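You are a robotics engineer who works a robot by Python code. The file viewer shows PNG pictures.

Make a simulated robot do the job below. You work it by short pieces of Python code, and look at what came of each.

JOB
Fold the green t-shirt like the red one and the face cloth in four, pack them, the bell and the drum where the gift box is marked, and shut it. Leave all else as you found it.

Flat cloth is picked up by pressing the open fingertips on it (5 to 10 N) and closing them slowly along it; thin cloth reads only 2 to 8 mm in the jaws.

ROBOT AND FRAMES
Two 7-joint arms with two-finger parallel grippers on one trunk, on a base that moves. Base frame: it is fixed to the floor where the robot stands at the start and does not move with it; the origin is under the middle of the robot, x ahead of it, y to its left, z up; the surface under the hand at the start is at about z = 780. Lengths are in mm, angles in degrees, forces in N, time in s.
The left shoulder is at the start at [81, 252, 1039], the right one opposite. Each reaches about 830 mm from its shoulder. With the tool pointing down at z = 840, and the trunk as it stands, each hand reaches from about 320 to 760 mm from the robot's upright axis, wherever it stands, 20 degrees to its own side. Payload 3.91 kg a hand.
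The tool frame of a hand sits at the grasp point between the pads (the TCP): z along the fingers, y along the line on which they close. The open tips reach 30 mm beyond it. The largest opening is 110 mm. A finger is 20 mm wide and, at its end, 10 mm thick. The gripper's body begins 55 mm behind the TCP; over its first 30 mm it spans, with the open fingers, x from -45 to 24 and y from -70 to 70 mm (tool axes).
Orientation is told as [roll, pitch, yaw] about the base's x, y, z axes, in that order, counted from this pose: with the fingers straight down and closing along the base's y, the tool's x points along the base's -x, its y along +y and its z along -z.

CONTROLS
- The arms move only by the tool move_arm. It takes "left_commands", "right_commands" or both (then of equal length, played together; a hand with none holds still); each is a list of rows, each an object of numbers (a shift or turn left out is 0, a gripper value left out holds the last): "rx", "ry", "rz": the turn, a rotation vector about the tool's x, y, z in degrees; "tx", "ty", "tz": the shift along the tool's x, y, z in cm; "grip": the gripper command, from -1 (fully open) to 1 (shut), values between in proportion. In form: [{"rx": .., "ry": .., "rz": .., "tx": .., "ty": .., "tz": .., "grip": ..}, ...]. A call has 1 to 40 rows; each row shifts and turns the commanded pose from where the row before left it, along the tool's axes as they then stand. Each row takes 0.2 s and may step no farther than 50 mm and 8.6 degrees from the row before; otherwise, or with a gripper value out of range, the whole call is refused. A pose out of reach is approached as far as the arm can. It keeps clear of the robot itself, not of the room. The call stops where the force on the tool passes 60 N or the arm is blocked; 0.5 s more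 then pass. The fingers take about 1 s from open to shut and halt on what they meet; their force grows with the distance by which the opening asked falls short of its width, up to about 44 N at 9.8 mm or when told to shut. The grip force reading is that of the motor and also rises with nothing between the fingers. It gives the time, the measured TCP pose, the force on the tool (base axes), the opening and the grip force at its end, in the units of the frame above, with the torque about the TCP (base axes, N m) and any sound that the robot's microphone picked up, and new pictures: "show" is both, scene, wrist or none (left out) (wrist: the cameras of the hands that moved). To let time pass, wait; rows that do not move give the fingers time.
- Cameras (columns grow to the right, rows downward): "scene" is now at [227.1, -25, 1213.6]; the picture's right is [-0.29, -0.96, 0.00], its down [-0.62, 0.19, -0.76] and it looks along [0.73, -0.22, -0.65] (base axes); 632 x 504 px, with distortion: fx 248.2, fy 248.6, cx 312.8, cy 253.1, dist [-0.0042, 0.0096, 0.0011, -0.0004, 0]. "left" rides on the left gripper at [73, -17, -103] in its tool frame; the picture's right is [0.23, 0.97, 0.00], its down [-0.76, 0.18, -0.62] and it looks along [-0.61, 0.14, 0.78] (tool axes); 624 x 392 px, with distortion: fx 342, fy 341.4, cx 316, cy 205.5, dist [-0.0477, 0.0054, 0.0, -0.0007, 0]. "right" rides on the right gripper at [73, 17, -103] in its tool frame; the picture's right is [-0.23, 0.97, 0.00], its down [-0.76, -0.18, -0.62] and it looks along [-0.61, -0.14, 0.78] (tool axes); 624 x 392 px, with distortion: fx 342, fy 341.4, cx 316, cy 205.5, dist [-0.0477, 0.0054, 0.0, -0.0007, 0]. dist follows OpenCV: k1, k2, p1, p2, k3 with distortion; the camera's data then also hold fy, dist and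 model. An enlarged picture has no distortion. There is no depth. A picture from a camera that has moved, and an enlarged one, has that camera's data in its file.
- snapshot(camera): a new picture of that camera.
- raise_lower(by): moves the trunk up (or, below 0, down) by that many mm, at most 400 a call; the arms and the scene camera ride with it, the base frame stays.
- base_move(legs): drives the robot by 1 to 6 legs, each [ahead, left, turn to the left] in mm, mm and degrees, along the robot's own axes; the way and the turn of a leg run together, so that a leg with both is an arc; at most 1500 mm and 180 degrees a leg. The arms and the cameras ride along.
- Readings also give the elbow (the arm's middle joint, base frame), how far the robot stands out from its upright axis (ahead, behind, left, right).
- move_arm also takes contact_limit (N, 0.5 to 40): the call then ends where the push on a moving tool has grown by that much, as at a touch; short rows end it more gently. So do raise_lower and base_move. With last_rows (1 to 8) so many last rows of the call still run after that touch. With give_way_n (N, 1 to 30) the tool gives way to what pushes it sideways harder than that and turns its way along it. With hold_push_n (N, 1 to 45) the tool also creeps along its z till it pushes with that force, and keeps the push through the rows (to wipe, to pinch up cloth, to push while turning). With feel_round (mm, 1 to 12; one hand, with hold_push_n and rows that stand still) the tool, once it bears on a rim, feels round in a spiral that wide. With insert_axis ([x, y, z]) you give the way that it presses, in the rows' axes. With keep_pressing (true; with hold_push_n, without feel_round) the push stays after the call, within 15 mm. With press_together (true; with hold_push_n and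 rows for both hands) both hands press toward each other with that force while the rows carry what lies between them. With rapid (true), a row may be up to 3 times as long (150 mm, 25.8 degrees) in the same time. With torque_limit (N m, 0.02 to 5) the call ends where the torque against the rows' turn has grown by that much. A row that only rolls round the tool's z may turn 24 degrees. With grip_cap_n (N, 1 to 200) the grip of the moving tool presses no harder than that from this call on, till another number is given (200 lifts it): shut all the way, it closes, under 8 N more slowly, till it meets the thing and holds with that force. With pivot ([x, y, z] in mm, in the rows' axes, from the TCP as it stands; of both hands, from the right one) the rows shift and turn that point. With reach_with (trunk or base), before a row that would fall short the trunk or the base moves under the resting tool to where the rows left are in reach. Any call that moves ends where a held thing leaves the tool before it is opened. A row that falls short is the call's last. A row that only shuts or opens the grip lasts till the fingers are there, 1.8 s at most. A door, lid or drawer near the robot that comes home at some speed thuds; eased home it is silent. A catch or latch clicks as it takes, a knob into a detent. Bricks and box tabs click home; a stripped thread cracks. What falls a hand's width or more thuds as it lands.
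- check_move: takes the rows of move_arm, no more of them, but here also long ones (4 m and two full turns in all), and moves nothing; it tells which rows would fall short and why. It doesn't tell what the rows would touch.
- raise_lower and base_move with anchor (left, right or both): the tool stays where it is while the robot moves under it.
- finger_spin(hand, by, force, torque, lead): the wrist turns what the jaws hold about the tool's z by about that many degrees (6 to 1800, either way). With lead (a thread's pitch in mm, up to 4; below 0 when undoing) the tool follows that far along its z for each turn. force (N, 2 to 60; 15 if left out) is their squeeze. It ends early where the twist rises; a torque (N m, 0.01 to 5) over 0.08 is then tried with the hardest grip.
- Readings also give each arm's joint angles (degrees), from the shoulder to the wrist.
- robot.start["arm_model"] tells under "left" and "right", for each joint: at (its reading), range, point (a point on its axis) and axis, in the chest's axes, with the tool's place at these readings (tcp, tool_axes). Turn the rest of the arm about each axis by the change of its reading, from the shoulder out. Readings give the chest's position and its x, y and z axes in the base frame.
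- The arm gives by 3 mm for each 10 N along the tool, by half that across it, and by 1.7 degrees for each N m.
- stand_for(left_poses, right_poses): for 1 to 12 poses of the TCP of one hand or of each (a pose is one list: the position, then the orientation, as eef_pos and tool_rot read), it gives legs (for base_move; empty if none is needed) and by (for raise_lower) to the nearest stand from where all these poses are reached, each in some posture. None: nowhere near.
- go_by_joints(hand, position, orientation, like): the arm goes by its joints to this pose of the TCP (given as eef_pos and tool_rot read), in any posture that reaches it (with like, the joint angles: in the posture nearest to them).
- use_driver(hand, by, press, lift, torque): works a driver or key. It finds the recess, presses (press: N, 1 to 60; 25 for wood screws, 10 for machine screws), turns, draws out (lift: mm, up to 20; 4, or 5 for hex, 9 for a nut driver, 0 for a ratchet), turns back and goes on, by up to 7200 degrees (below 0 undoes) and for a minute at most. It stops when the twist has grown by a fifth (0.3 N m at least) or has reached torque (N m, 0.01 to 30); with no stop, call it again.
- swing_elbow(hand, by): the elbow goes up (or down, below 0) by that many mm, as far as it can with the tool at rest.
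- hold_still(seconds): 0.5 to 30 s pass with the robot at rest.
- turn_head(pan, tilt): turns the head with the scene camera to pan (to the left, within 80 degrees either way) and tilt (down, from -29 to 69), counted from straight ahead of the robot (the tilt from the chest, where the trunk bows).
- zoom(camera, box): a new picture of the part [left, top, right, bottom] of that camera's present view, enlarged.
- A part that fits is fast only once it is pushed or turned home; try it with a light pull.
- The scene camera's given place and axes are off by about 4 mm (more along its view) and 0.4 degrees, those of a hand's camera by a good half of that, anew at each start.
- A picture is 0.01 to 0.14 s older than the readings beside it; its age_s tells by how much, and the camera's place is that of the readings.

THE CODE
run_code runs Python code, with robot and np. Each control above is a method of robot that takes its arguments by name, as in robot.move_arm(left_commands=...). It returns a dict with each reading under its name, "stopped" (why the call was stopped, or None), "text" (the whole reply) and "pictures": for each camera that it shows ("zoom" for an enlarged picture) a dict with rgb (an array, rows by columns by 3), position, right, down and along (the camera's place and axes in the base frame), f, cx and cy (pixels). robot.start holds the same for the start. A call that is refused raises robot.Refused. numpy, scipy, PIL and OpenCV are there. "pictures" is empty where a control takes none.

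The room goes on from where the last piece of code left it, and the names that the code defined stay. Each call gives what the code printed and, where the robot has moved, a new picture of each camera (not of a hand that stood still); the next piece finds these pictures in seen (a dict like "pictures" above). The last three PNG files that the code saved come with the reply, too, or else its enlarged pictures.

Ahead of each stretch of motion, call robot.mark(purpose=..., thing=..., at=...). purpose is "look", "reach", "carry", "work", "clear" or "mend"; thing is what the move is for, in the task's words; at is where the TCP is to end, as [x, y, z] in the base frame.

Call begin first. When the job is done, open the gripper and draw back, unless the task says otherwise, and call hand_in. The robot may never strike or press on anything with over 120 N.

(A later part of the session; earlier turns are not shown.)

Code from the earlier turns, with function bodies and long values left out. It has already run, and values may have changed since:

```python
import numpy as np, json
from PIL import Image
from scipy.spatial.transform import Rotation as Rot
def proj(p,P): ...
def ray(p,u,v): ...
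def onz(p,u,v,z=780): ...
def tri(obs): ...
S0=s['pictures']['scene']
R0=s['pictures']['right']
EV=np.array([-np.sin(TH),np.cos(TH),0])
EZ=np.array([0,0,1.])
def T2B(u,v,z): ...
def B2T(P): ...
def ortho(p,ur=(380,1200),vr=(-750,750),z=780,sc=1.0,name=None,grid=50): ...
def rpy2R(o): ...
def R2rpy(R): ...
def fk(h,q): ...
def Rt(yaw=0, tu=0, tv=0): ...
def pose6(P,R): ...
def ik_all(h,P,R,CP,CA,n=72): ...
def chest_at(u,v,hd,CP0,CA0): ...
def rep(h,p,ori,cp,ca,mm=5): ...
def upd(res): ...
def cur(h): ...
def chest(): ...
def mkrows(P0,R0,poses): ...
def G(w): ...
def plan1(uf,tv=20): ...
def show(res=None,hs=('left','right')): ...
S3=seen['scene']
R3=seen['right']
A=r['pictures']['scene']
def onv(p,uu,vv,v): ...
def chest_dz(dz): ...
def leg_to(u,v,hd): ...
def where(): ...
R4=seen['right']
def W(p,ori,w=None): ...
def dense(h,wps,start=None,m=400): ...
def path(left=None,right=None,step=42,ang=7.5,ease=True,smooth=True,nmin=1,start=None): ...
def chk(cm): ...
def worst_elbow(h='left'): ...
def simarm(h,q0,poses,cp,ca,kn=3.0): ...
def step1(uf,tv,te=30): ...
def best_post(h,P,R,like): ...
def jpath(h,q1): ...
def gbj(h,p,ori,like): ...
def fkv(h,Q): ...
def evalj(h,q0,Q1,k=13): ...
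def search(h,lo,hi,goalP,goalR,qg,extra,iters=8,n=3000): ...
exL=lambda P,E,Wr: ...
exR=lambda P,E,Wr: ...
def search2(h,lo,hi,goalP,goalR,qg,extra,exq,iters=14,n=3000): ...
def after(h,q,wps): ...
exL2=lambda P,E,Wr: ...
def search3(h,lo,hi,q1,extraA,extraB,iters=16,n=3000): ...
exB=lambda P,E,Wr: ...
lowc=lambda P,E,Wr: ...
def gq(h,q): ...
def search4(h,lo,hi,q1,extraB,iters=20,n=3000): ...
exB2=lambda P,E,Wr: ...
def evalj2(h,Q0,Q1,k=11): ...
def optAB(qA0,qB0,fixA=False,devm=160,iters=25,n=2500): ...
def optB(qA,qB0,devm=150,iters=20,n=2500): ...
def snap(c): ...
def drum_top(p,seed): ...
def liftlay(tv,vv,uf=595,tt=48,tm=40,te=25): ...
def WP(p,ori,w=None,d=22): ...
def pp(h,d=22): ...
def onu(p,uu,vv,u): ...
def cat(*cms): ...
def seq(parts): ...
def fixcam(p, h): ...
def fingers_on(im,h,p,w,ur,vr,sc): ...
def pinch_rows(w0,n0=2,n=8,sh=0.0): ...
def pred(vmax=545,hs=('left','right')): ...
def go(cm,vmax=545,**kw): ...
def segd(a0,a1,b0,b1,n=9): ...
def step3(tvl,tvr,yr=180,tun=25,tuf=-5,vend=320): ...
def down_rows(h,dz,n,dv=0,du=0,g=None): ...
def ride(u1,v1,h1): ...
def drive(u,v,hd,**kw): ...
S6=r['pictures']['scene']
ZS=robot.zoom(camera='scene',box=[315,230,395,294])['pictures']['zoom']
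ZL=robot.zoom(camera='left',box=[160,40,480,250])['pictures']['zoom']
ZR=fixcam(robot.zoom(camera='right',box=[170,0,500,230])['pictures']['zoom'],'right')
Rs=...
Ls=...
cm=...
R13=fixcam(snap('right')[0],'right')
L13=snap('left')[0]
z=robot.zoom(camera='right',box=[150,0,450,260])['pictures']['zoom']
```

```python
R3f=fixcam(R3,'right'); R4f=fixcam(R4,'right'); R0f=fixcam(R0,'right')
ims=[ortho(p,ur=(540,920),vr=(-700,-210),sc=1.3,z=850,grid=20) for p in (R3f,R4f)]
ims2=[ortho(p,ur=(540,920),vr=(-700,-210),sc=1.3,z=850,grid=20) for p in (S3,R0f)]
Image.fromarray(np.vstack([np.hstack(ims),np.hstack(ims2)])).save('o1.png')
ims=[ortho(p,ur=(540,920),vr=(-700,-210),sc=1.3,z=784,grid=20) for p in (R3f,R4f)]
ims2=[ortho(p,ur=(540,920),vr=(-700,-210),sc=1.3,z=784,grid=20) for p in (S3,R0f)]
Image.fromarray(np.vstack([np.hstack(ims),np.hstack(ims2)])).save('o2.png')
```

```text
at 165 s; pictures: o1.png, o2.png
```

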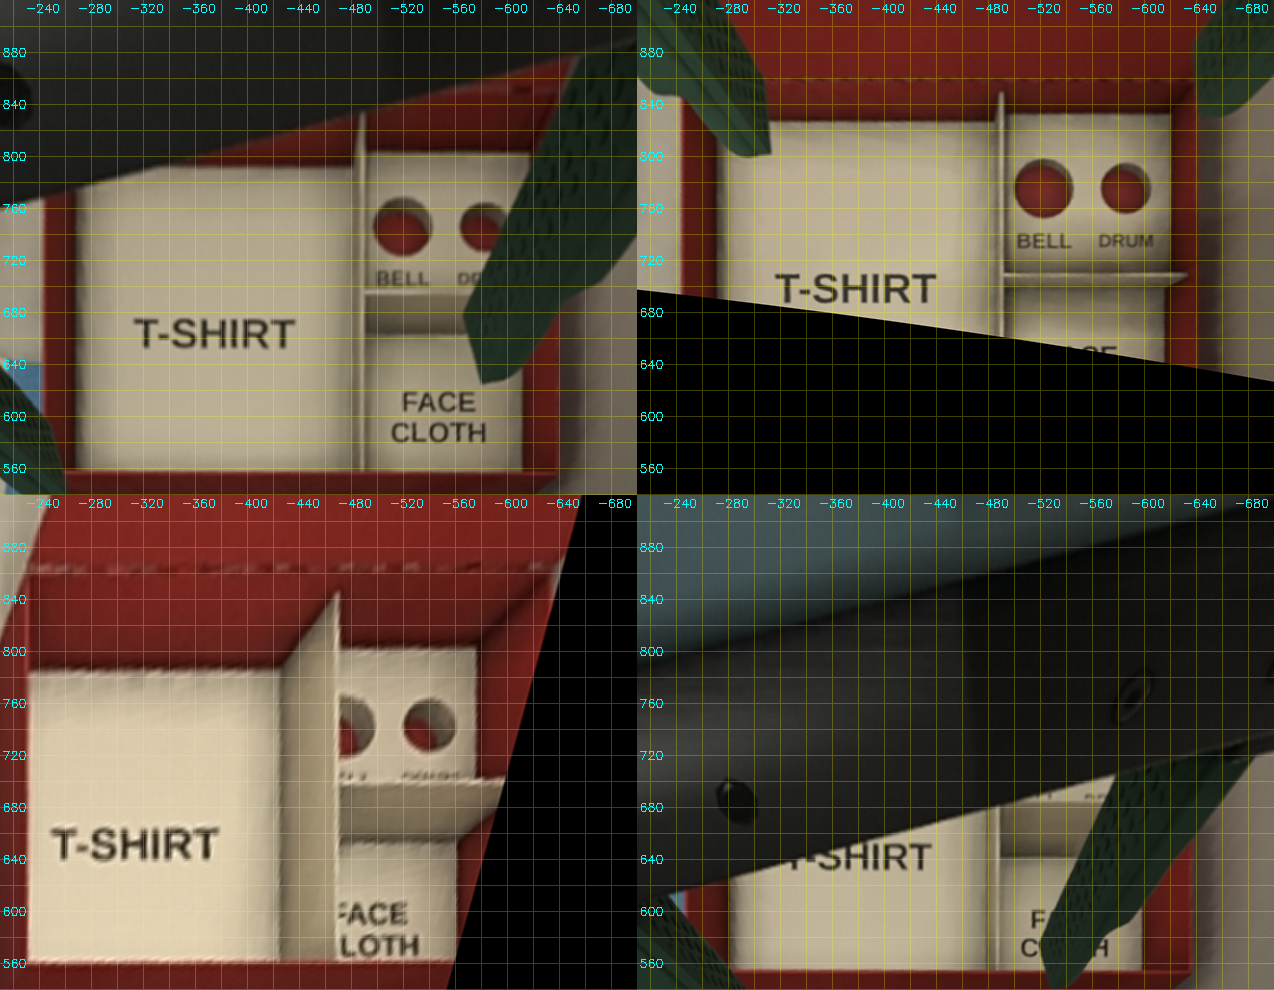

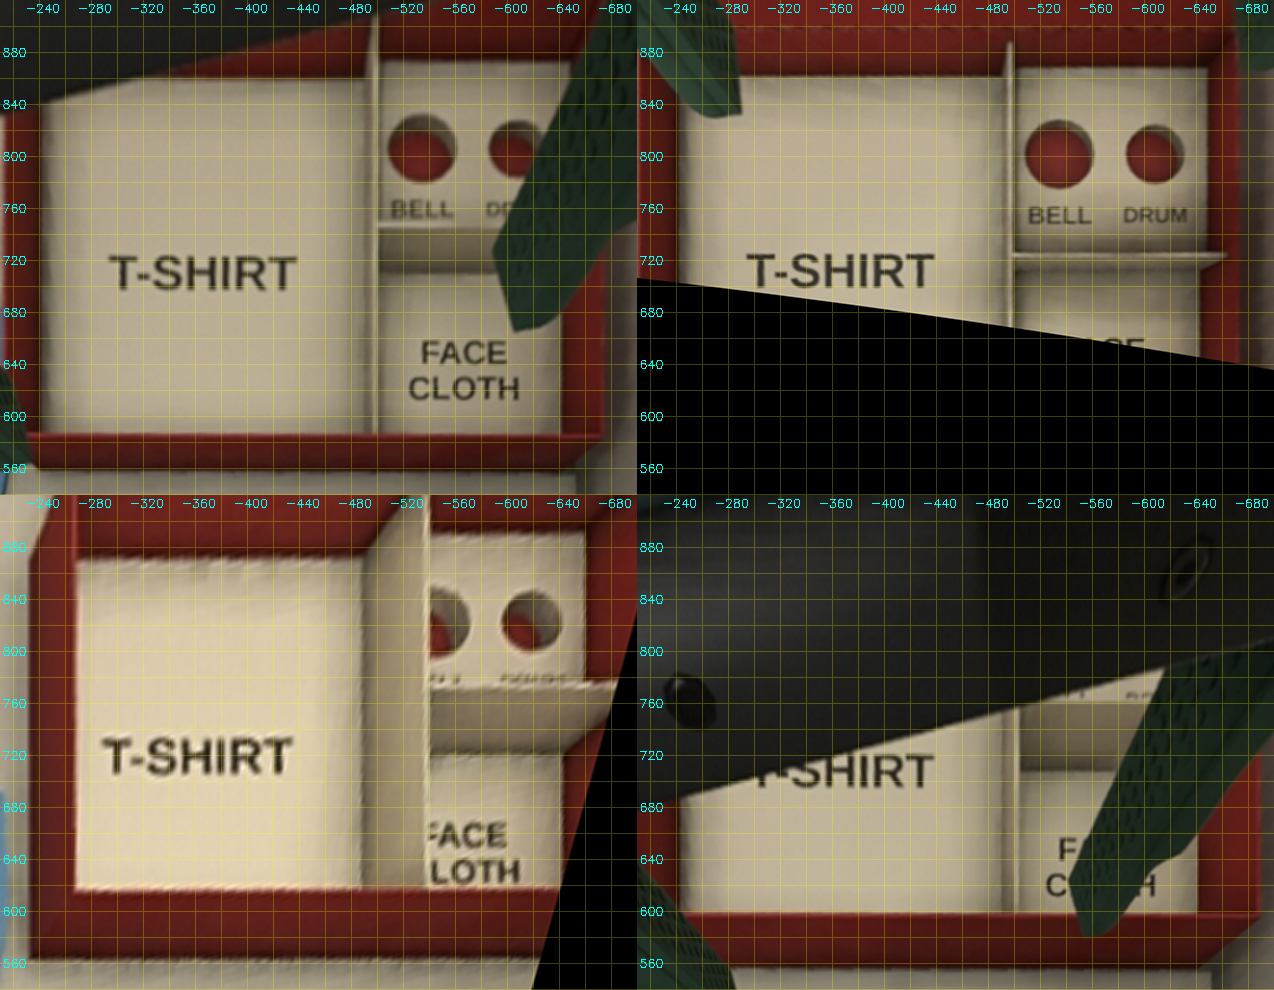

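```python
def laybox(tvl,tvr,t0,t1):
    K=[((600,1110),t0),((605,1020),t0),((715,915),(t0+t1)/2),((828,808),t1)]
    return [WP((u,-292,z),(-90,t,tvl),d=30) for (u,z),t in K],[WP((u,-440,z),(90,t,tvr),d=30) for (u,z),t in K]
res=[]
for tvl,tvr,t0,t1 in ((-20,5,15,0),(-20,5,0,0),(-20,0,25,5)):
  Lq,Rq=laybox(tvl,tvr,t0,t1)
  for dz in (139,):
    for u0 in (200,240,280):
      for v0 in (-140,-100,-60,-20,20):
        for hd in (-10,-20,-30):
            cp,ca=chest_at(u0,v0,hd,*chest_dz(dz)); ok=True; worst=0; mm={'left':99,'right':99}; q4=999
            for h,pl in (('right',Rq),('left',Lq)):
                for P,R,_ in pl:
                    o=[x for x in ik_all(h,P,R,cp,ca,24) if x[2]>2 and x[0][3]>25 and x[0][5]<0 and x[0][1]<90]
                    if not o: ok=False;break
                    mm[h]=min(mm[h],max(x[2] for x in o)); q4=min(q4,o[0][0][3])
                    if h=='right': worst=min(worst,min(x[1]@EV for x in o))
                if not ok: break
            if ok: res.append((-round(worst),round(mm['left']),round(mm['right']),round(q4),'|',tvl,tvr,t0,t1,'dz',dz,u0,v0,hd))
res.sort()
for x in res[:40]: print(*x)
print(len(res))
```

```text
569 11 17 37 | -20 0 25 5 dz 139 280 20 -20
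595 22 19 31 | -20 5 0 0 dz 139 280 -20 -20
606 21 21 31 | -20 5 15 0 dz 139 280 -20 -20
607 17 12 48 | -20 0 25 5 dz 139 280 -20 -20
630 31 18 40 | -20 5 0 0 dz 139 280 -60 -20
642 11 10 38 | -20 5 0 0 dz 139 280 -60 -10
642 26 17 40 | -20 5 15 0 dz 139 280 -60 -20
645 22 9 53 | -20 0 25 5 dz 139 280 -60 -20
650 11 9 38 | -20 5 15 0 dz 139 280 -60 -10
661 27 21 45 | -20 5 0 0 dz 139 280 -100 -20
662 13 15 27 | -20 0 25 5 dz 139 280 -100 -30
663 14 20 33 | -20 5 0 0 dz 139 240 -100 -10
671 23 13 33 | -20 0 25 5 dz 139 240 -100 -20
674 21 17 53 | -20 5 0 0 dz 139 280 -100 -10
676 22 14 45 | -20 5 15 0 dz 139 280 -100 -20
678 14 13 33 | -20 5 15 0 dz 139 240 -100 -10
680 20 6 56 | -20 0 25 5 dz 139 280 -100 -20
681 18 5 44 | -20 0 25 5 dz 139 240 -100 -10
685 21 6 53 | -20 5 15 0 dz 139 280 -100 -10
688 5 13 32 | -20 0 25 5 dz 139 280 -140 -30
688 20 24 48 | -20 5 0 0 dz 139 280 -140 -20
691 24 19 48 | -20 5 0 0 dz 139 240 -140 -10
697 15 12 36 | -20 0 25 5 dz 139 240 -140 -20
700 20 11 37 | -20 0 25 5 dz 139 200 -140 -10
703 29 15 63 | -20 5 0 0 dz 139 280 -140 -10
705 14 12 48 | -20 5 15 0 dz 139 280 -140 -20
707 12 4 58 | -20 0 25 5 dz 139 280 -140 -20
708 24 11 48 | -20 5 15 0 dz 139 240 -140 -10
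710 23 3 56 | -20 0 25 5 dz 139 240 -140 -10
717 22 3 63 | -20 5 15 0 dz 139 280 -140 -10
30
at 165 s; pictures: none, as the robot has not moved
```

```python
def go(cm,vmax=545,**kw):
    if not pred(vmax): raise RuntimeError('elbow too near a wall')
    if not chk(cm): raise RuntimeError('not in reach')
    res=robot.move_arm(**cm,**kw); show(res); return res
robot.mark(purpose="reach",thing="green t-shirt: fold edge",at=T2B(595,145,820).tolist())
cm=path(left=[WP((603,156,850),(0,18,8),46,d=30),WP((605,152,822),(0,18,15),46,d=30)],right=[WP((700,60,865),(150,-2,10),46,d=30),WP((750,152,822),(180,-5,15),46,d=30)])
r=go(cm); print(pp('left',30),pp('right',30))
L14,_=snap('left'); R14=fixcam(snap('right')[0],'right')
a=ortho(L14,ur=(540,820),vr=(80,240),sc=2.5,z=792,grid=20); b=ortho(R14,ur=(540,820),vr=(80,240),sc=2.5,z=792,grid=20)
Image.fromarray(np.hstack([a,b])).save('o1.png')
```

```text
pred left elb v 380 442 minz 1001 err 0 mg 10 end [79, 11, -84, 105, 36, -105, 68] [ 419.  380. 1001.]
 pred right elb v -413 -176 minz 1043 err 0 mg 6 end [86, 14, -70, 67, 72, -79, -114] [ 622. -176. 1043.]
check: every row is in reach rows 14
t 167.9 stopped None
  >> left joints allow a turn about the tool's z of: [270.0, -150.0]
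  >> right joints allow a turn about the tool's z of: [290.0, -60.0]
  >> stops so far: 1
left T [596.5 146.7 850.6] z [ 0.31  0.26 -0.91] y [-0.04  0.96  0.26] w 46.2 gf 0.2 F [-0.   0.4 -0.3] elb [ 450.  389. 1070.] q [93, 11, -98, 105, 48, -95, 79]
right T [751.8 140.7 850.8] z [-0.09  0.26 -0.96] y [-0.01 -0.97 -0.26] w 45.4 gf 0.0 F [-0.2  0.6 -0.8] elb [ 635. -181. 1080.] q [93, 16, -85, 67, 84, -71, -113]
[605.78157315 154.51829125 823.1618998 ] [749.23274849 148.38948456 821.91467217]
at 168 s; pictures: scene, right, left, o1.png
```

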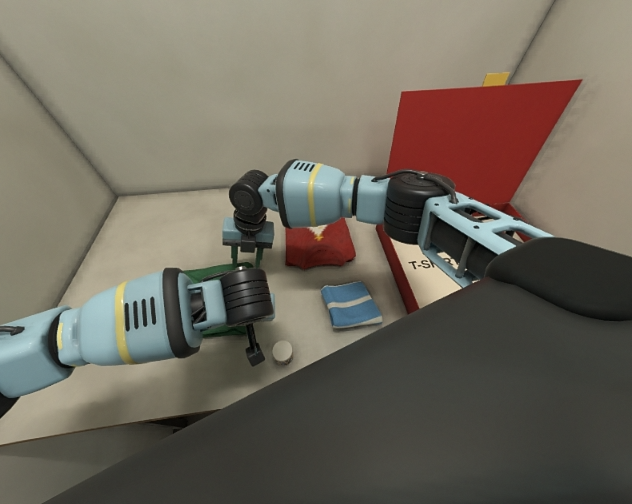

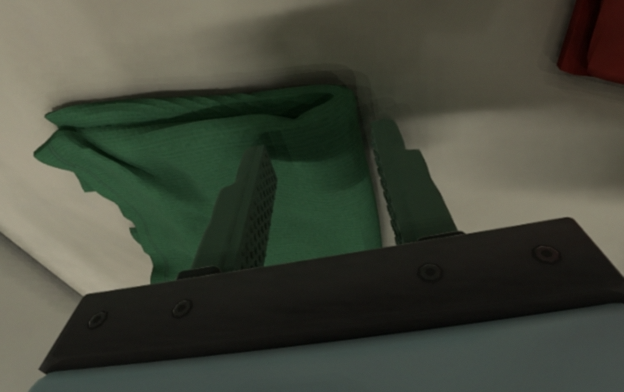

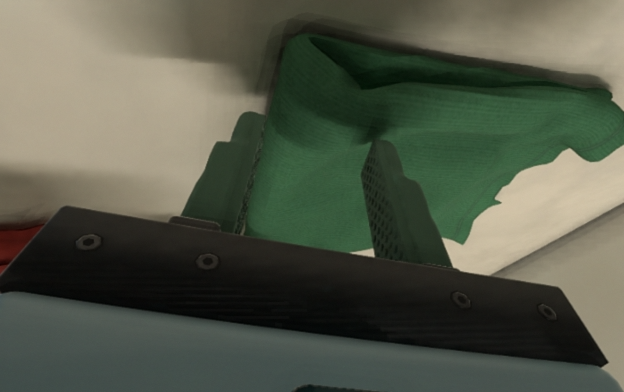

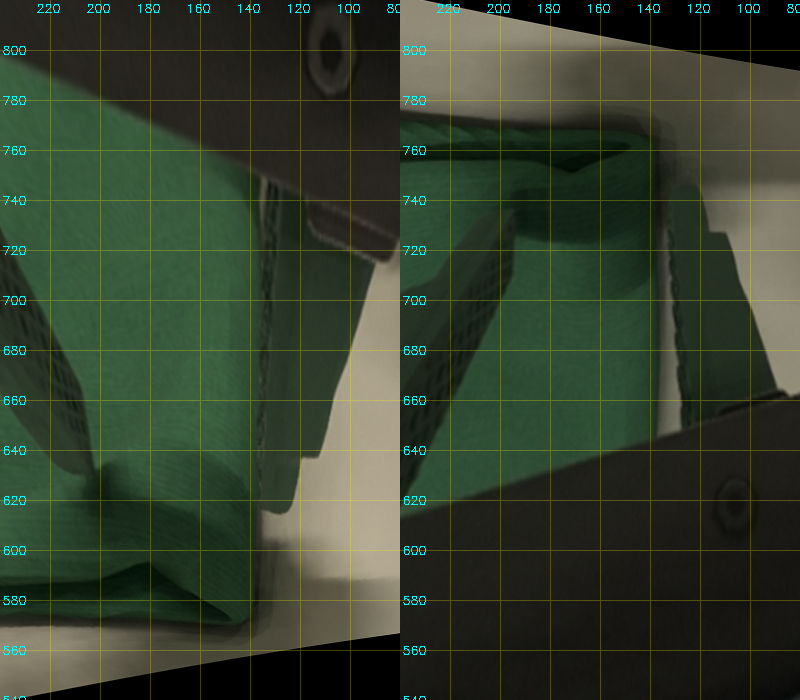

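```python
cm=path(left=[WP((604,153,797),(0,18,15),46,d=30)],right=[WP((749,153.5,795),(180,-5,15),46,d=30)],step=12,ease=False)
r=go(cm); print(pp('left',30),pp('right',30))
robot.mark(purpose="work",thing="green t-shirt: pinch the fold edge",at=T2B(595,130,815).tolist())
r=robot.move_arm(left_commands=pinch_rows(46,3,9,sh=-17),right_commands=pinch_rows(46,3,9,sh=17),hold_push_n=7); show(r); print(pp('left',30),pp('right',30))
z=robot.zoom(camera='right',box=[220,40,440,180])['pictures']['zoom']; Image.fromarray(z['rgb']).save('z1.png')
z=robot.zoom(camera='left',box=[220,20,450,165])['pictures']['zoom']; Image.fromarray(z['rgb']).save('z2.png')
```

```text
pred left elb v 385 389 minz 1019 err 0 mg 17 end [83, 11, -92, 103, 39, -98, 73] [ 428.  385. 1019.]
 pred right elb v -180 -173 minz 1046 err 0 mg 37 end [87, 14, -77, 64, 76, -73, -115] [ 623. -173. 1046.]
check: every row is in reach rows 3
t 169.0 stopped None
  >> left joints allow a turn about the tool's z of: [270.0, -150.0]
  >> right joints allow a turn about the tool's z of: [290.0, -50.0]
  >> stops so far: 1
left T [593.2 145.  824.1] z [ 0.3   0.26 -0.92] y [-0.04  0.97  0.26] w 46.2 gf 0.1 F [ 0.1  0.3 -0.3] elb [ 447.  384. 1056.] q [91, 10, -100, 103, 46, -93, 79]
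right T [750.5 146.9 823. ] z [-0.08  0.26 -0.96] y [-0.01 -0.97 -0.26] w 45.4 gf 0.1 F [ 0.1 -0.5 -1.3] elb [ 629. -172. 1068.] q [92, 14, -87, 63, 84, -68, -114]
[602.24228341 152.75434598 796.55593689] [747.95846298 154.55947904 794.11039413]
t 172.5 stopped None
  >> left_mean force: [1.08, 2.05, 10.36]
  >> right_mean force: [0.45, 2.85, 9.96]
  >> left joints allow a turn about the tool's z of: [270.0, -150.0]
  >> right joints allow a turn about the tool's z of: [290.0, -50.0]
  >> stops so far: 1
left T [596.3 132.6 816.8] z [ 0.31  0.26 -0.92] y [-0.04  0.96  0.26] w 8.6 gf 17.6 F [1.1 2.3 8. ] elb [ 450.  373. 1050.] q [90, 8, -100, 100, 45, -93, 79]
right T [749.5 135.1 814.8] z [-0.09  0.27 -0.96] y [-0.01 -0.96 -0.27] w 8.1 gf 37.0 F [-0.4  2.8  9.6] elb [ 629. -187. 1063.] q [90, 16, -86, 66, 83, -67, -115]
[605.54631662 140.41820685 789.33076226] [746.86521112 143.19485051 786.02914759]
at 172 s; pictures: scene, right, left, z1.png, z2.png
```

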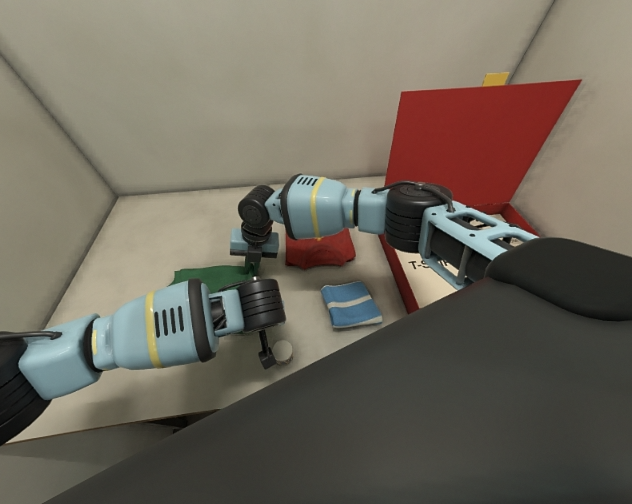

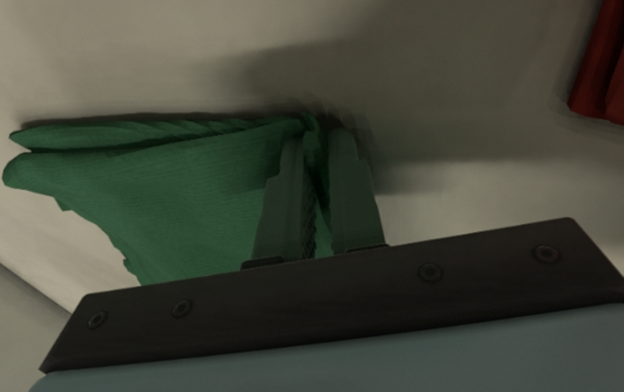

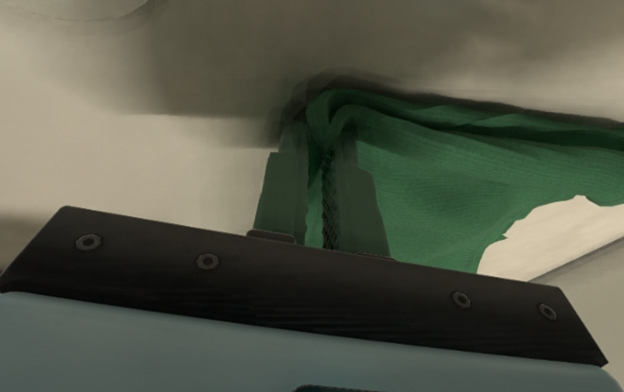

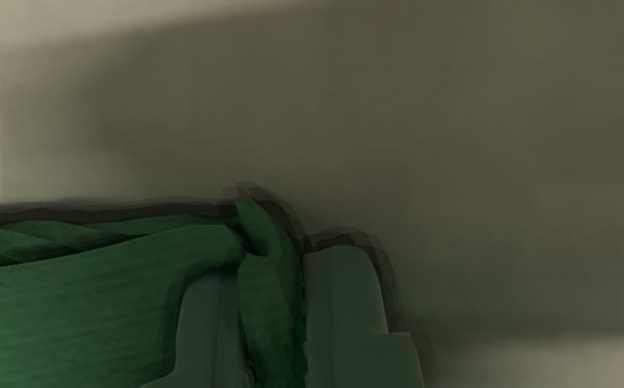

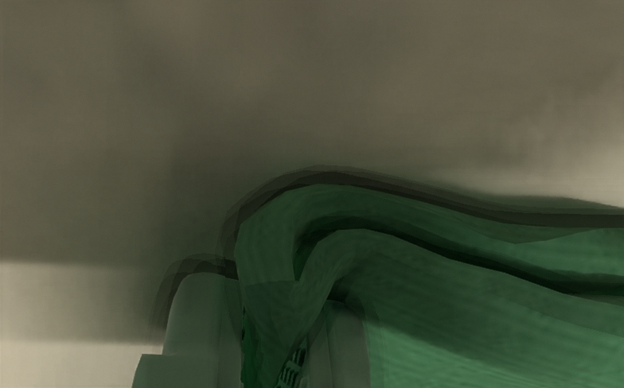

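```python
def tostand(w,new):
    # pose wanted at the new stand -> same robot-relative pose at the present stand
    u0,v0,h0=where(); Rz=Rot.from_euler('z',h0-new[2],degrees=True).as_matrix()
    return (T2B(u0,v0,0)+Rz@(w[0]-T2B(new[0],new[1],0)),Rz@w[1],w[2])
NEW=(292,0,-20)
cl=tostand(WP((605,-294,1112),(-90,14,-18),0,d=30),NEW); cr=tostand(WP((605,-437,1112),(90,14,5),0,d=30),NEW)
print(B2T(cl[0]).round(),B2T(cr[0]).round())
def pair(c,ang,z,tv,half=71):
    d=np.array([np.cos(np.radians(ang)),np.sin(np.radians(ang))]); Rz=Rot.from_euler('z',ang,degrees=True).as_matrix(); out=[]
    for sg,ori in ((-1,(0,18,tv)),(1,(180,-5,tv))):
        R=Rz@Rt(*ori); p=np.array(c)+sg*half*d; out.append((T2B(p[0],p[1],z)-30*R[:,2],R,1.0))
    return out
K=[pair((676,146),0,850,15),pair((676,175),0,960,15),pair((676,150),-8,1060,15),pair((670,40),-30,1108,14),[cl,cr]]
cm=path(left=[k[0] for k in K],right=[k[1] for k in K],step=30,ang=6)
print([round(np.linalg.norm((a[0]+30*a[1][:,2])-(b[0]+30*b[1][:,2]))) for a,b in zip(path.pos['left'],path.pos['right'])])
robot.mark(purpose="carry",thing="green t-shirt",at=T2B(828,-294,838).tolist())
r=go(cm); print(pp('left',30),pp('right',30))
```

```text
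[ 609.  -29. 1140.] [ 704. -151. 1141.]
[141, 142, 142, 142, 142, 142, 142, 142, 142, 142, 142, 142, 141, 142, 142, 142, 142, 143, 143, 143, 143]
 pred left elb v 286 414 minz 1040 err 0 mg 5 end [122, -8, -76, 94, 79, -95, 31] [ 490.  286. 1245.]
 pred right elb v -439 -158 minz 1061 err 0 mg 11 end [103, 64, -52, 117, 97, -104, -57] [ 570. -439. 1174.]
check: every row is in reach rows 21
t 177.1 stopped None
  >> left joints allow a turn about the tool's z of: [200.0, -150.0]
  >> right joints allow a turn about the tool's z of: [230.0, -110.0]
  >> stops so far: 1
left T [ 610.   -29.3 1134.8] z [ 0.37 -0.1  -0.92] y [0.74 0.63 0.23] w 7.8 gf 13.5 F [-0.8  0.5 -0.1] elb [ 483.  290. 1266.] q [125, -7, -80, 94, 83, -89, 32]
right T [ 701.9 -148.4 1138.5] z [ 0.14  0.21 -0.97] y [-0.77 -0.59 -0.24] w 7.5 gf 32.8 F [0.2 0.6 0.1] elb [ 556. -449. 1208.] q [116, 66, -70, 117, 100, -97, -57]
[ 621.18285297  -32.35555889 1107.13155944] [ 706.09647444 -142.17429248 1109.4518368 ]
at 177 s; pictures: scene, right, left
```

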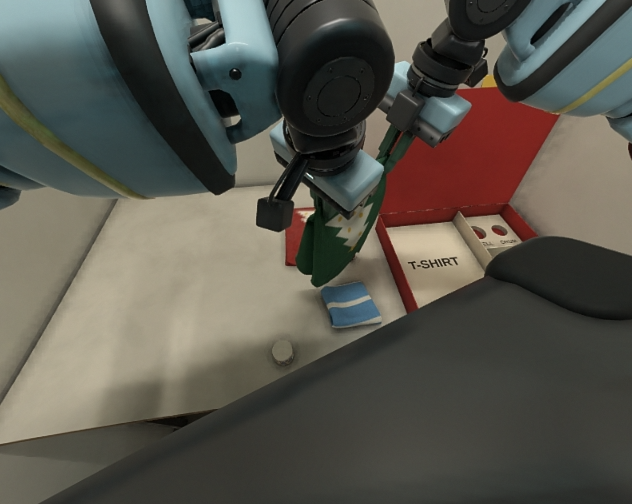

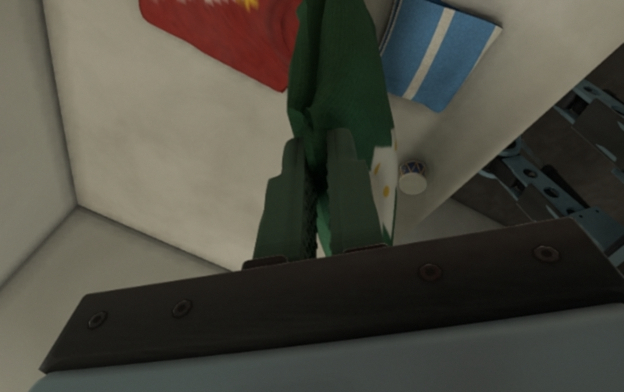

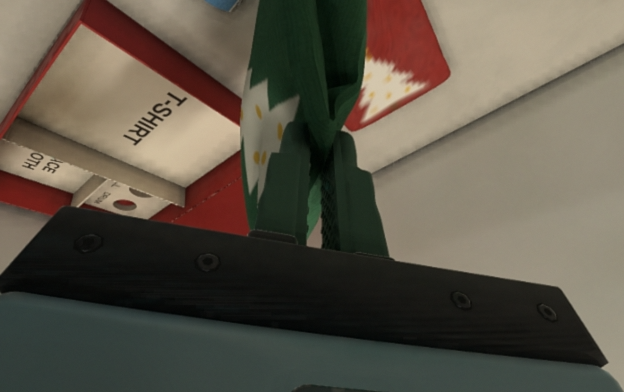

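```python
z=robot.zoom(camera='scene',box=[260,170,410,300])['pictures']['zoom']; Image.fromarray(z['rgb']).save('z1.png')
S8=seen['scene']
def onplane(p,uu,vv,P0,n):
    d=ray(p,uu,vv); return B2T(p['position']+d*((P0-p['position'])@n)/(d@n))
a,b=T2B(*pp('left',30)),T2B(*pp('right',30)); n=np.cross(b-a,EZ); n/=np.linalg.norm(n)
for off in (0,20,35): print(off,onplane(S8,316,287,a+n*off,n).round(),onplane(S8,353,260,a+n*off,n).round())
ride(*NEW)
```

```text
0 [607. -13. 913.] [ 681. -110.  889.]
20 [578.  -9. 962.] [644. -95. 941.]
35 [ 557.   -6. 1000.] [617. -84. 980.]
 ride left v range elbow/wrist/tcp [  44. -227. -286.] [291. -10. -29.] end [[697.0, 44.0, 1267.0], [556.0, -227.0, 1311.0], [600.0, -286.0, 1135.0]]
 ride right v range elbow/wrist/tcp [-586. -452. -437.] [-450. -188. -149.] end [[300.0, -586.0, 1208.0], [553.0, -452.0, 1323.0], [598.0, -437.0, 1139.0]]
at 178 s; pictures: z1.png
```

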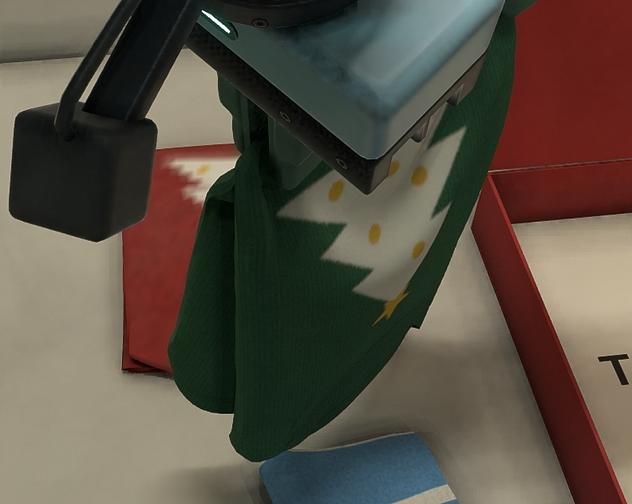

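```python
r=drive(292,16,-20); print(pp('left',30),pp('right',30))
```

```text
ride left v range elbow/wrist/tcp [  60. -211. -270.] [291. -10. -29.] end [[697.0, 60.0, 1267.0], [556.0, -211.0, 1311.0], [600.0, -270.0, 1135.0]]
 ride right v range elbow/wrist/tcp [-570. -436. -421.] [-450. -188. -149.] end [[300.0, -570.0, 1208.0], [553.0, -436.0, 1323.0], [598.0, -421.0, 1139.0]]
t 180.7 stopped None
  >> stops so far: 1
left T [ 607.6 -264.  1133.5] z [ 0.23 -0.31 -0.92] y [0.97 0.05 0.23] w 7.8 gf 13.4 F [-0.1  0.7 -0.1] elb [ 698.   66. 1267.] q [125, -7, -80, 94, 83, -89, 32]
right T [ 607.  -416.3 1138.7] z [ 0.24  0.08 -0.97] y [-0.97 -0.   -0.24] w 7.2 gf 32.0 F [-0.5 -0.4 -0.8] elb [ 311. -570. 1205.] q [116, 66, -70, 117, 100, -97, -57]
[297.1, 13.3, np.float64(-19.4)] [486.0, 280.0, 314.0, 618.0]
[ 614.49889288 -273.25293227 1105.80381294] [ 614.07506079 -413.95986959 1109.63942828]
at 181 s; pictures: scene, right, left
```

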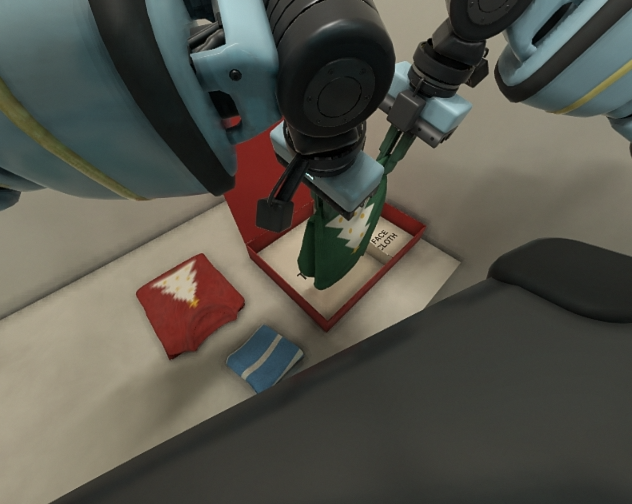

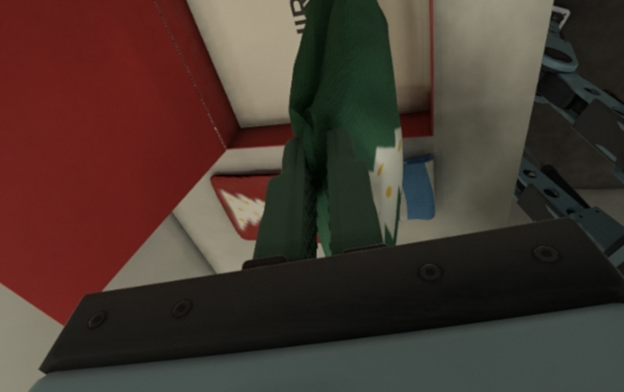

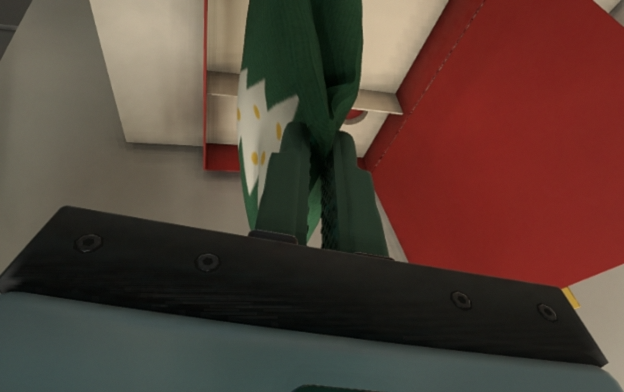

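```python
print('top left',onv(S0,419,79,-234).round(),onv(S6,402,92,-234).round(),'top right',onv(S0,594,73,-646).round(),onv(S6,583,80,-646).round())
X,e=tri([(S0,419,79),(S6,402,92),(A,23,261)]); print(B2T(X).round(),e)
X,e=tri([(S0,594,73),(S6,583,80),(A,183,214),(seen['left'],562,288)]); print(B2T(X).round(),e)
for nm,ob in dict(tabL0=[(S0,496,77),(S6,484,86),(A,110,233)],tabL1=[(S0,498,66),(S6,486,74),(A,108,225)],tabR1=[(S0,519,65),(S6,510,72),(A,127,222)]).items():
    X,e=tri(ob); print(nm,B2T(X).round(),e)
S9=seen['scene']; ortho(S9,ur=(420,920),vr=(-720,0),sc=1.3,z=845,grid=20,name='o1.png');
```

```text
top left [ 916. -234. 1147.] [ 918. -234. 1146.] top right [ 927. -646. 1150.] [ 923. -646. 1146.]
[ 919. -236. 1144.] [array([0.1, 1.2]), array([0.5, 0.9]), array([-2.5, -1.2])]
[ 753. -436. 1185.] [array([-15.7, -13.3]), array([-18.7,  17.3]), array([-29.1,  12.1]), array([-124. ,   70.4])]
tabL0 [ 914. -411. 1150.] [array([-0.1, -0.4]), array([-0.5,  0.7]), array([ 0.3, -0.3])]
tabL1 [ 936. -421. 1166.] [array([0. , 0.7]), array([ 0.6, -0.4]), array([-0.6, -0.1])]
tabR1 [ 924. -463. 1168.] [array([0.9, 0.8]), array([-0.8,  1.5]), array([-1.4, -1.2])]
at 181 s; pictures: o1.png
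```

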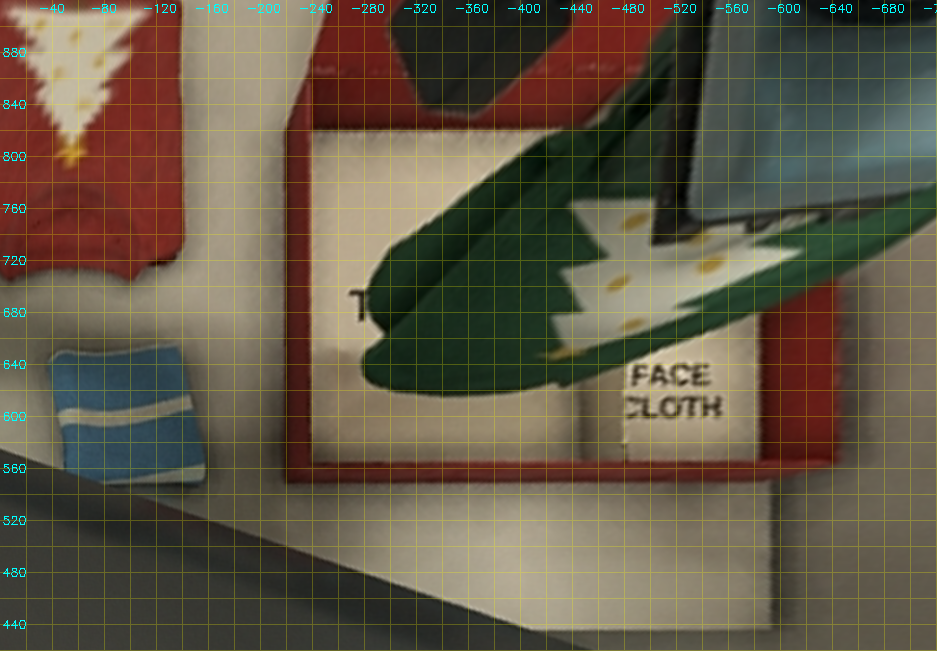

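```python
K=[((604,1070),14),((592,1018),13),((636,985),12),((705,920),14),((778,846),17),((814,806),19)]
cm=path(left=[WP((u,-295,z),(-90,t,-18),0,d=30) for (u,z),t in K[:4]],right=[WP((u,-437,z),(90,t,5),0,d=30) for (u,z),t in K[:4]],step=22)
print([round(min(x[1]@EV for x in ik_all('right',P,R,*chest(),36))) for P,R in path.pos['right']])
r=go(cm); print(pp('left',30),pp('right',30))
z=robot.zoom(camera='scene',box=[250,190,430,335])['pictures']['zoom']; Image.fromarray(z['rgb']).save('z1.png')
```

```text
[-570, -572, -573, -573, -573, -573, -572, -570, -568, -565, -561, -558, -556]
 pred left elb v 40 76 minz 1094 err 0 mg 11 end [95, -5, -82, 82, 54, -83, 14] [ 702.   76. 1094.]
 pred right elb v -572 -538 minz 1074 err 0 mg 17 end [78, 52, -52, 101, 71, -88, -69] [ 360. -538. 1074.]
check: every row is in reach rows 13
t 185.2 stopped None
  >> left joints allow a turn about the tool's z of: [190.0, -180.0]
  >> right joints allow a turn about the tool's z of: [240.0, -100.0]
  >> stops so far: 1
left T [ 700.2 -284.9  949.3] z [ 0.24 -0.31 -0.92] y [0.97 0.04 0.24] w 7.8 gf 13.1 F [-0.5 -0.2 -0.4] elb [ 716.   73. 1162.] q [108, -5, -97, 83, 68, -71, 22]
right T [ 698.2 -439.7  947.1] z [ 0.24  0.09 -0.97] y [-0.97  0.01 -0.24] w 7.2 gf 32.1 F [0.6 1.1 0.4] elb [ 359. -554. 1140.] q [98, 57, -81, 101, 81, -74, -66]
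[ 707.44898304 -294.19746946  921.70221102] [ 705.42371367 -437.05831828  918.08932163]
at 185 s; pictures: scene, right, left, z1.png
```

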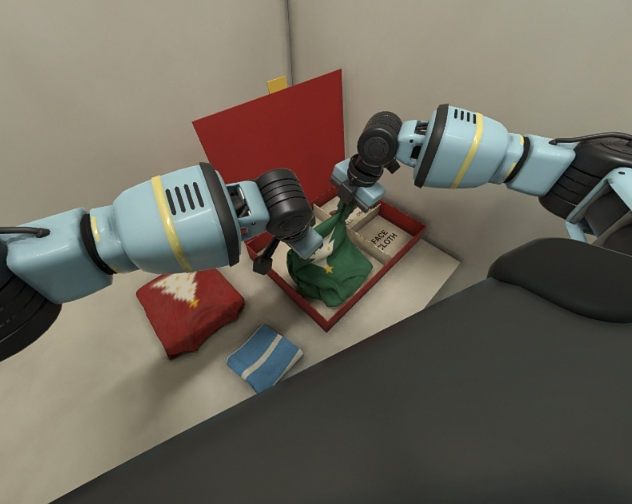

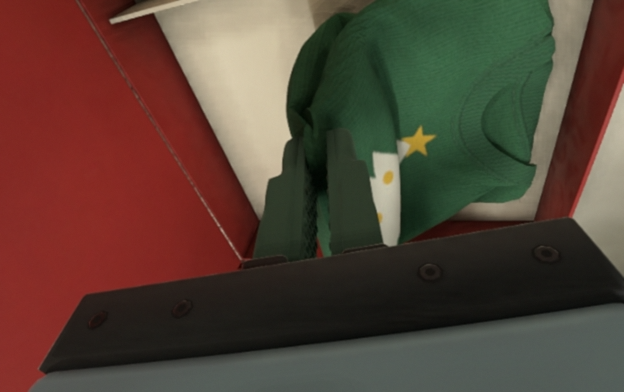

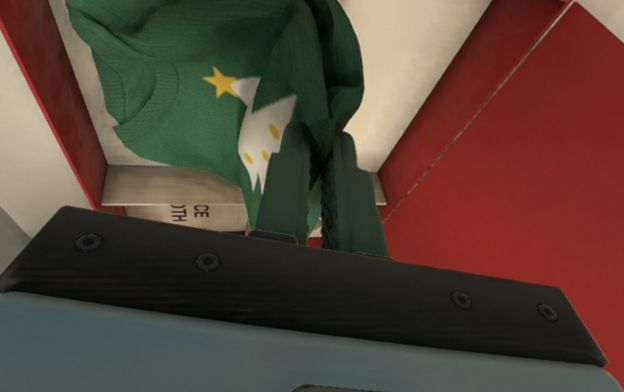

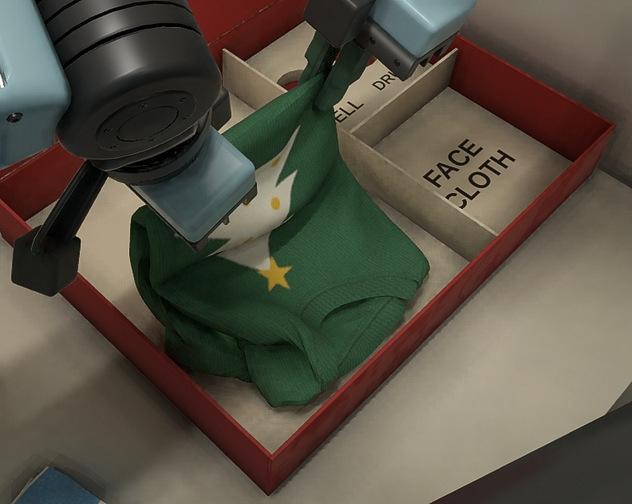

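```python
L15=seen['left']; R15=fixcam(seen['right'],'right')
a=ortho(L15,ur=(550,800),vr=(-510,-220),sc=2.1,z=800,grid=20); b=ortho(R15,ur=(550,800),vr=(-510,-220),sc=2.1,z=800,grid=20)
Image.fromarray(np.hstack([a,b])).save('o1.png')
z=robot.zoom(camera='scene',box=[280,240,380,320])['pictures']['zoom']; Image.fromarray(z['rgb']).save('z1.png')
z=robot.zoom(camera='left',box=[40,0,380,210])['pictures']['zoom']; Image.fromarray(z['rgb']).save('z2.png')
```

```text
at 185 s; pictures: o1.png, z1.png, z2.png
```

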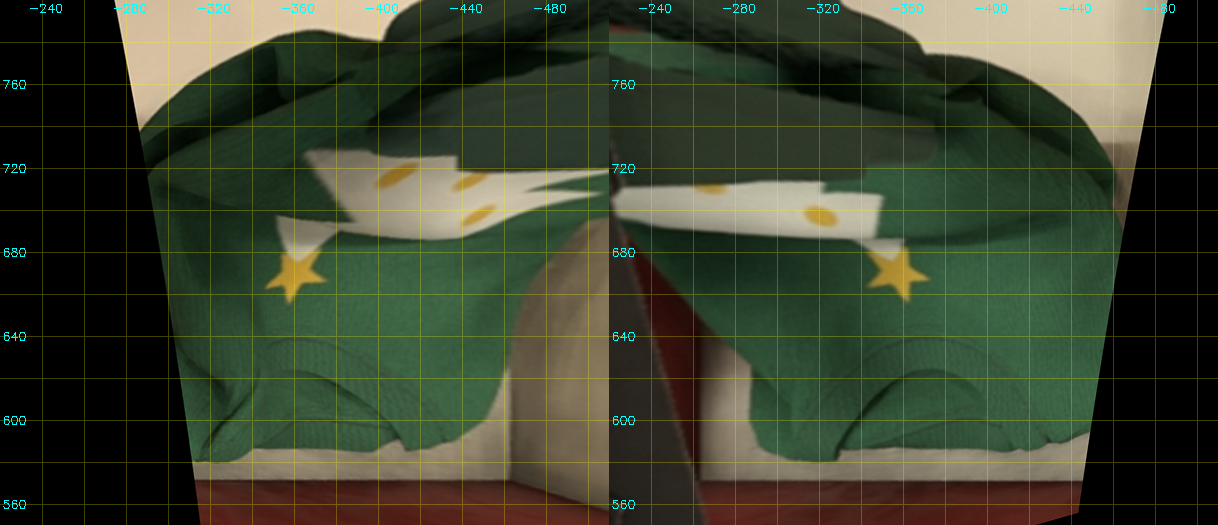

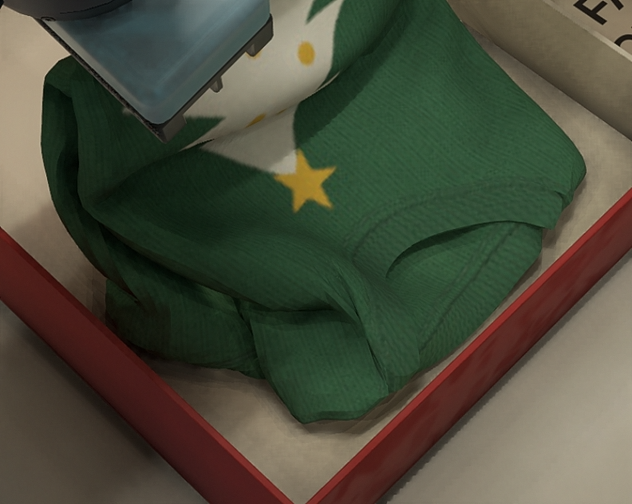

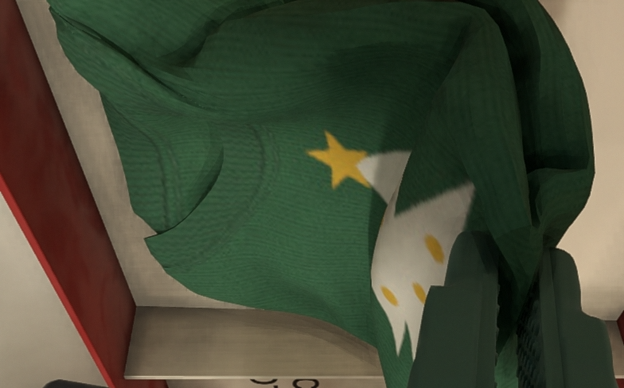

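```python
K=[((765,885),17),((803,838),19),((817,808),20)]
cm=path(left=[WP((u,-293,z),(-90,t,-18),0,d=30) for (u,z),t in K],right=[WP((u,-438,z-1),(90,t,5),0,d=30) for (u,z),t in K],step=18)
r=go(cm,contact_limit=6); print(pp('left',30),pp('right',30))
z=robot.zoom(camera='scene',box=[250,190,430,335])['pictures']['zoom']; Image.fromarray(z['rgb']).save('z1.png')
ortho(z,ur=(540,900),vr=(-520,-210),sc=2,z=805,grid=20,name='o1.png');
```

```text
pred left elb v 72 82 minz 1029 err 0 mg 15 end [82, -8, -75, 57, 38, -68, -5] [ 670.   72. 1029.]
 pred right elb v -551 -480 minz 1034 err 0 mg 39 end [77, 35, -60, 70, 63, -68, -81] [ 435. -480. 1034.]
check: every row is in reach rows 11
t 192.3 stopped None
  >> left joints allow a turn about the tool's z of: [180.0, -190.0]
  >> right joints allow a turn about the tool's z of: [300.0, -90.0]
  >> stops so far: 1
left T [ 803.  -286.2  834.8] z [ 0.33 -0.3  -0.89] y [0.94 0.05 0.33] w 7.8 gf 13.1 F [-0.6 -0.3  0.2] elb [ 696.   62. 1100.] q [98, -8, -104, 58, 62, -55, 8]
right T [ 807.3 -441.2  836.3] z [ 0.34  0.08 -0.94] y [-0.94  0.02 -0.34] w 7.2 gf 31.8 F [0.6 0.8 0.4] elb [ 444. -498. 1080.] q [90, 38, -82, 70, 76, -58, -77]
[ 812.91613322 -295.3088397   807.99774664] [ 817.49676969 -438.69092078  808.19445043]
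at 192 s; pictures: scene, right, left, z1.png, o1.png
```

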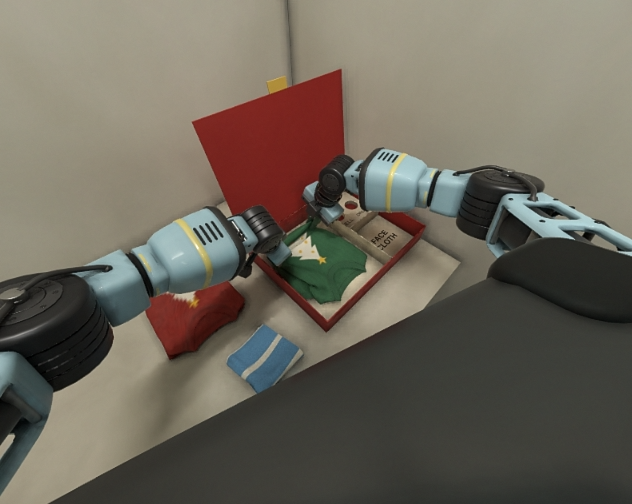

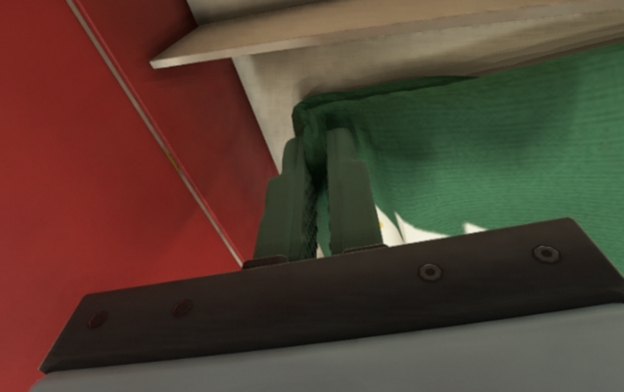

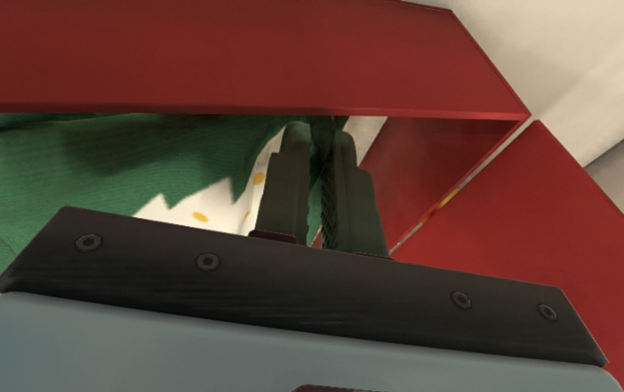

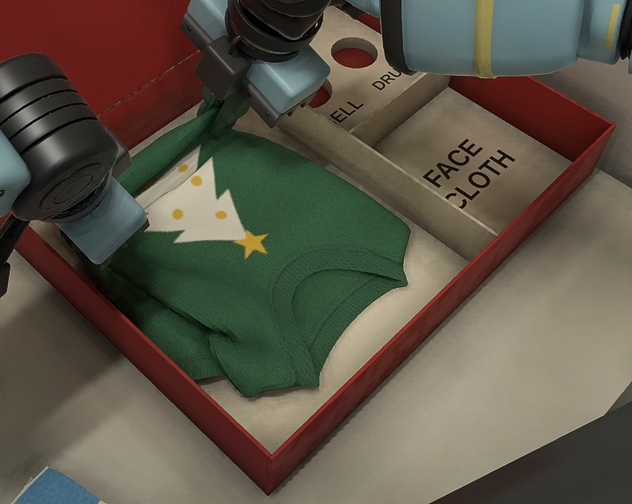

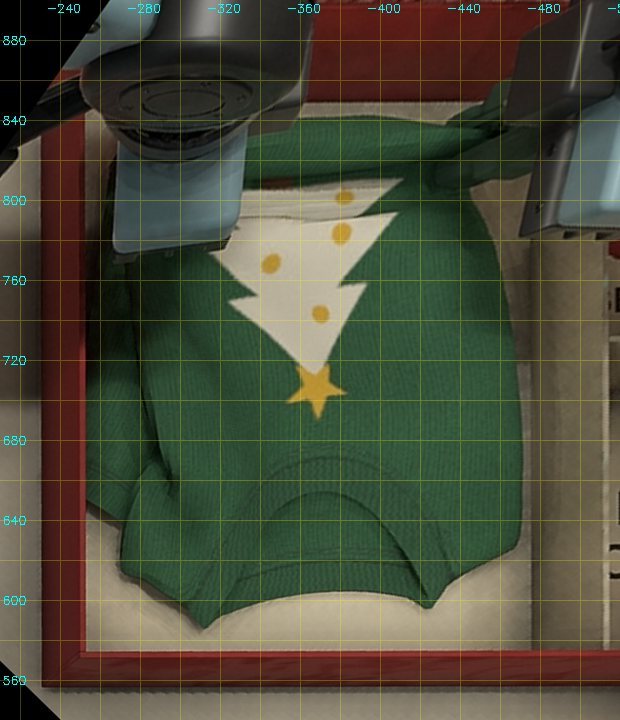

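```python
robot.mark(purpose="clear",thing="green t-shirt",at=T2B(760,-290,930).tolist())
cm=seq([dict(left=[WP((815,-294,810),(-90,20,-18),22,d=30)],right=[WP((817,-438,810),(90,20,5),22,d=30)],nmin=3,ease=False),
        dict(left=[WP((832,-294,811),(-90,20,-18),22,d=30),WP((822,-292,850),(-90,20,-18),22,d=30)],right=[WP((832,-438,811),(90,20,5),22,d=30),WP((822,-438,850),(90,20,5),22,d=30)],step=12,smooth=False,ease=False),
        dict(left=[WP((730,-250,915),(-90,10,-16),22,d=30)],right=[WP((730,-440,930),(90,8,5),22,d=30)],step=36)])
r=go(cm)
z=robot.zoom(camera='scene',box=[250,190,430,335])['pictures']['zoom']; Image.fromarray(z['rgb']).save('z1.png')
R15=fixcam(snap('right')[0],'right'); L15=snap('left')[0]
a=ortho(z,ur=(540,900),vr=(-520,-210),sc=1.6,z=800,grid=20); b=ortho(R15,ur=(540,900),vr=(-520,-210),sc=1.6,z=800,grid=20); c=ortho(L15,ur=(540,900),vr=(-520,-210),sc=1.6,z=800,grid=20)
Image.fromarray(np.hstack([a,b,c])).save('o1.png')
```

```text
pred left elb v 66 108 minz 1040 err 0 mg 16 end [85, 0, -68, 87, 49, -93, 4] [ 698.  108. 1043.]
 pred right elb v -522 -480 minz 1054 err 0 mg 20 end [84, 45, -55, 90, 73, -95, -72] [ 404. -522. 1083.]
check: every row is in reach rows 13
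t 195.6 stopped None
  >> left joints allow a turn about the tool's z of: [190.0, -190.0]
  >> right joints allow a turn about the tool's z of: [240.0, -100.0]
  >> stops so far: 1
left T [ 725.6 -242.   939.4] z [ 0.18 -0.27 -0.95] y [0.98 0.03 0.18] w 21.5 gf 0.0 F [0.1 0.2 0.3] elb [ 733.  112. 1162.] q [109, 3, -97, 87, 73, -70, 18]
right T [ 724.2 -441.1  959.8] z [ 0.14  0.09 -0.99] y [-0.99  0.01 -0.14] w 22.1 gf 0.2 F [ 1.1 -0.1  0.5] elb [ 402. -542. 1144.] q [101, 50, -81, 91, 85, -82, -69]
at 196 s; pictures: scene, right, left, z1.png, o1.png
```

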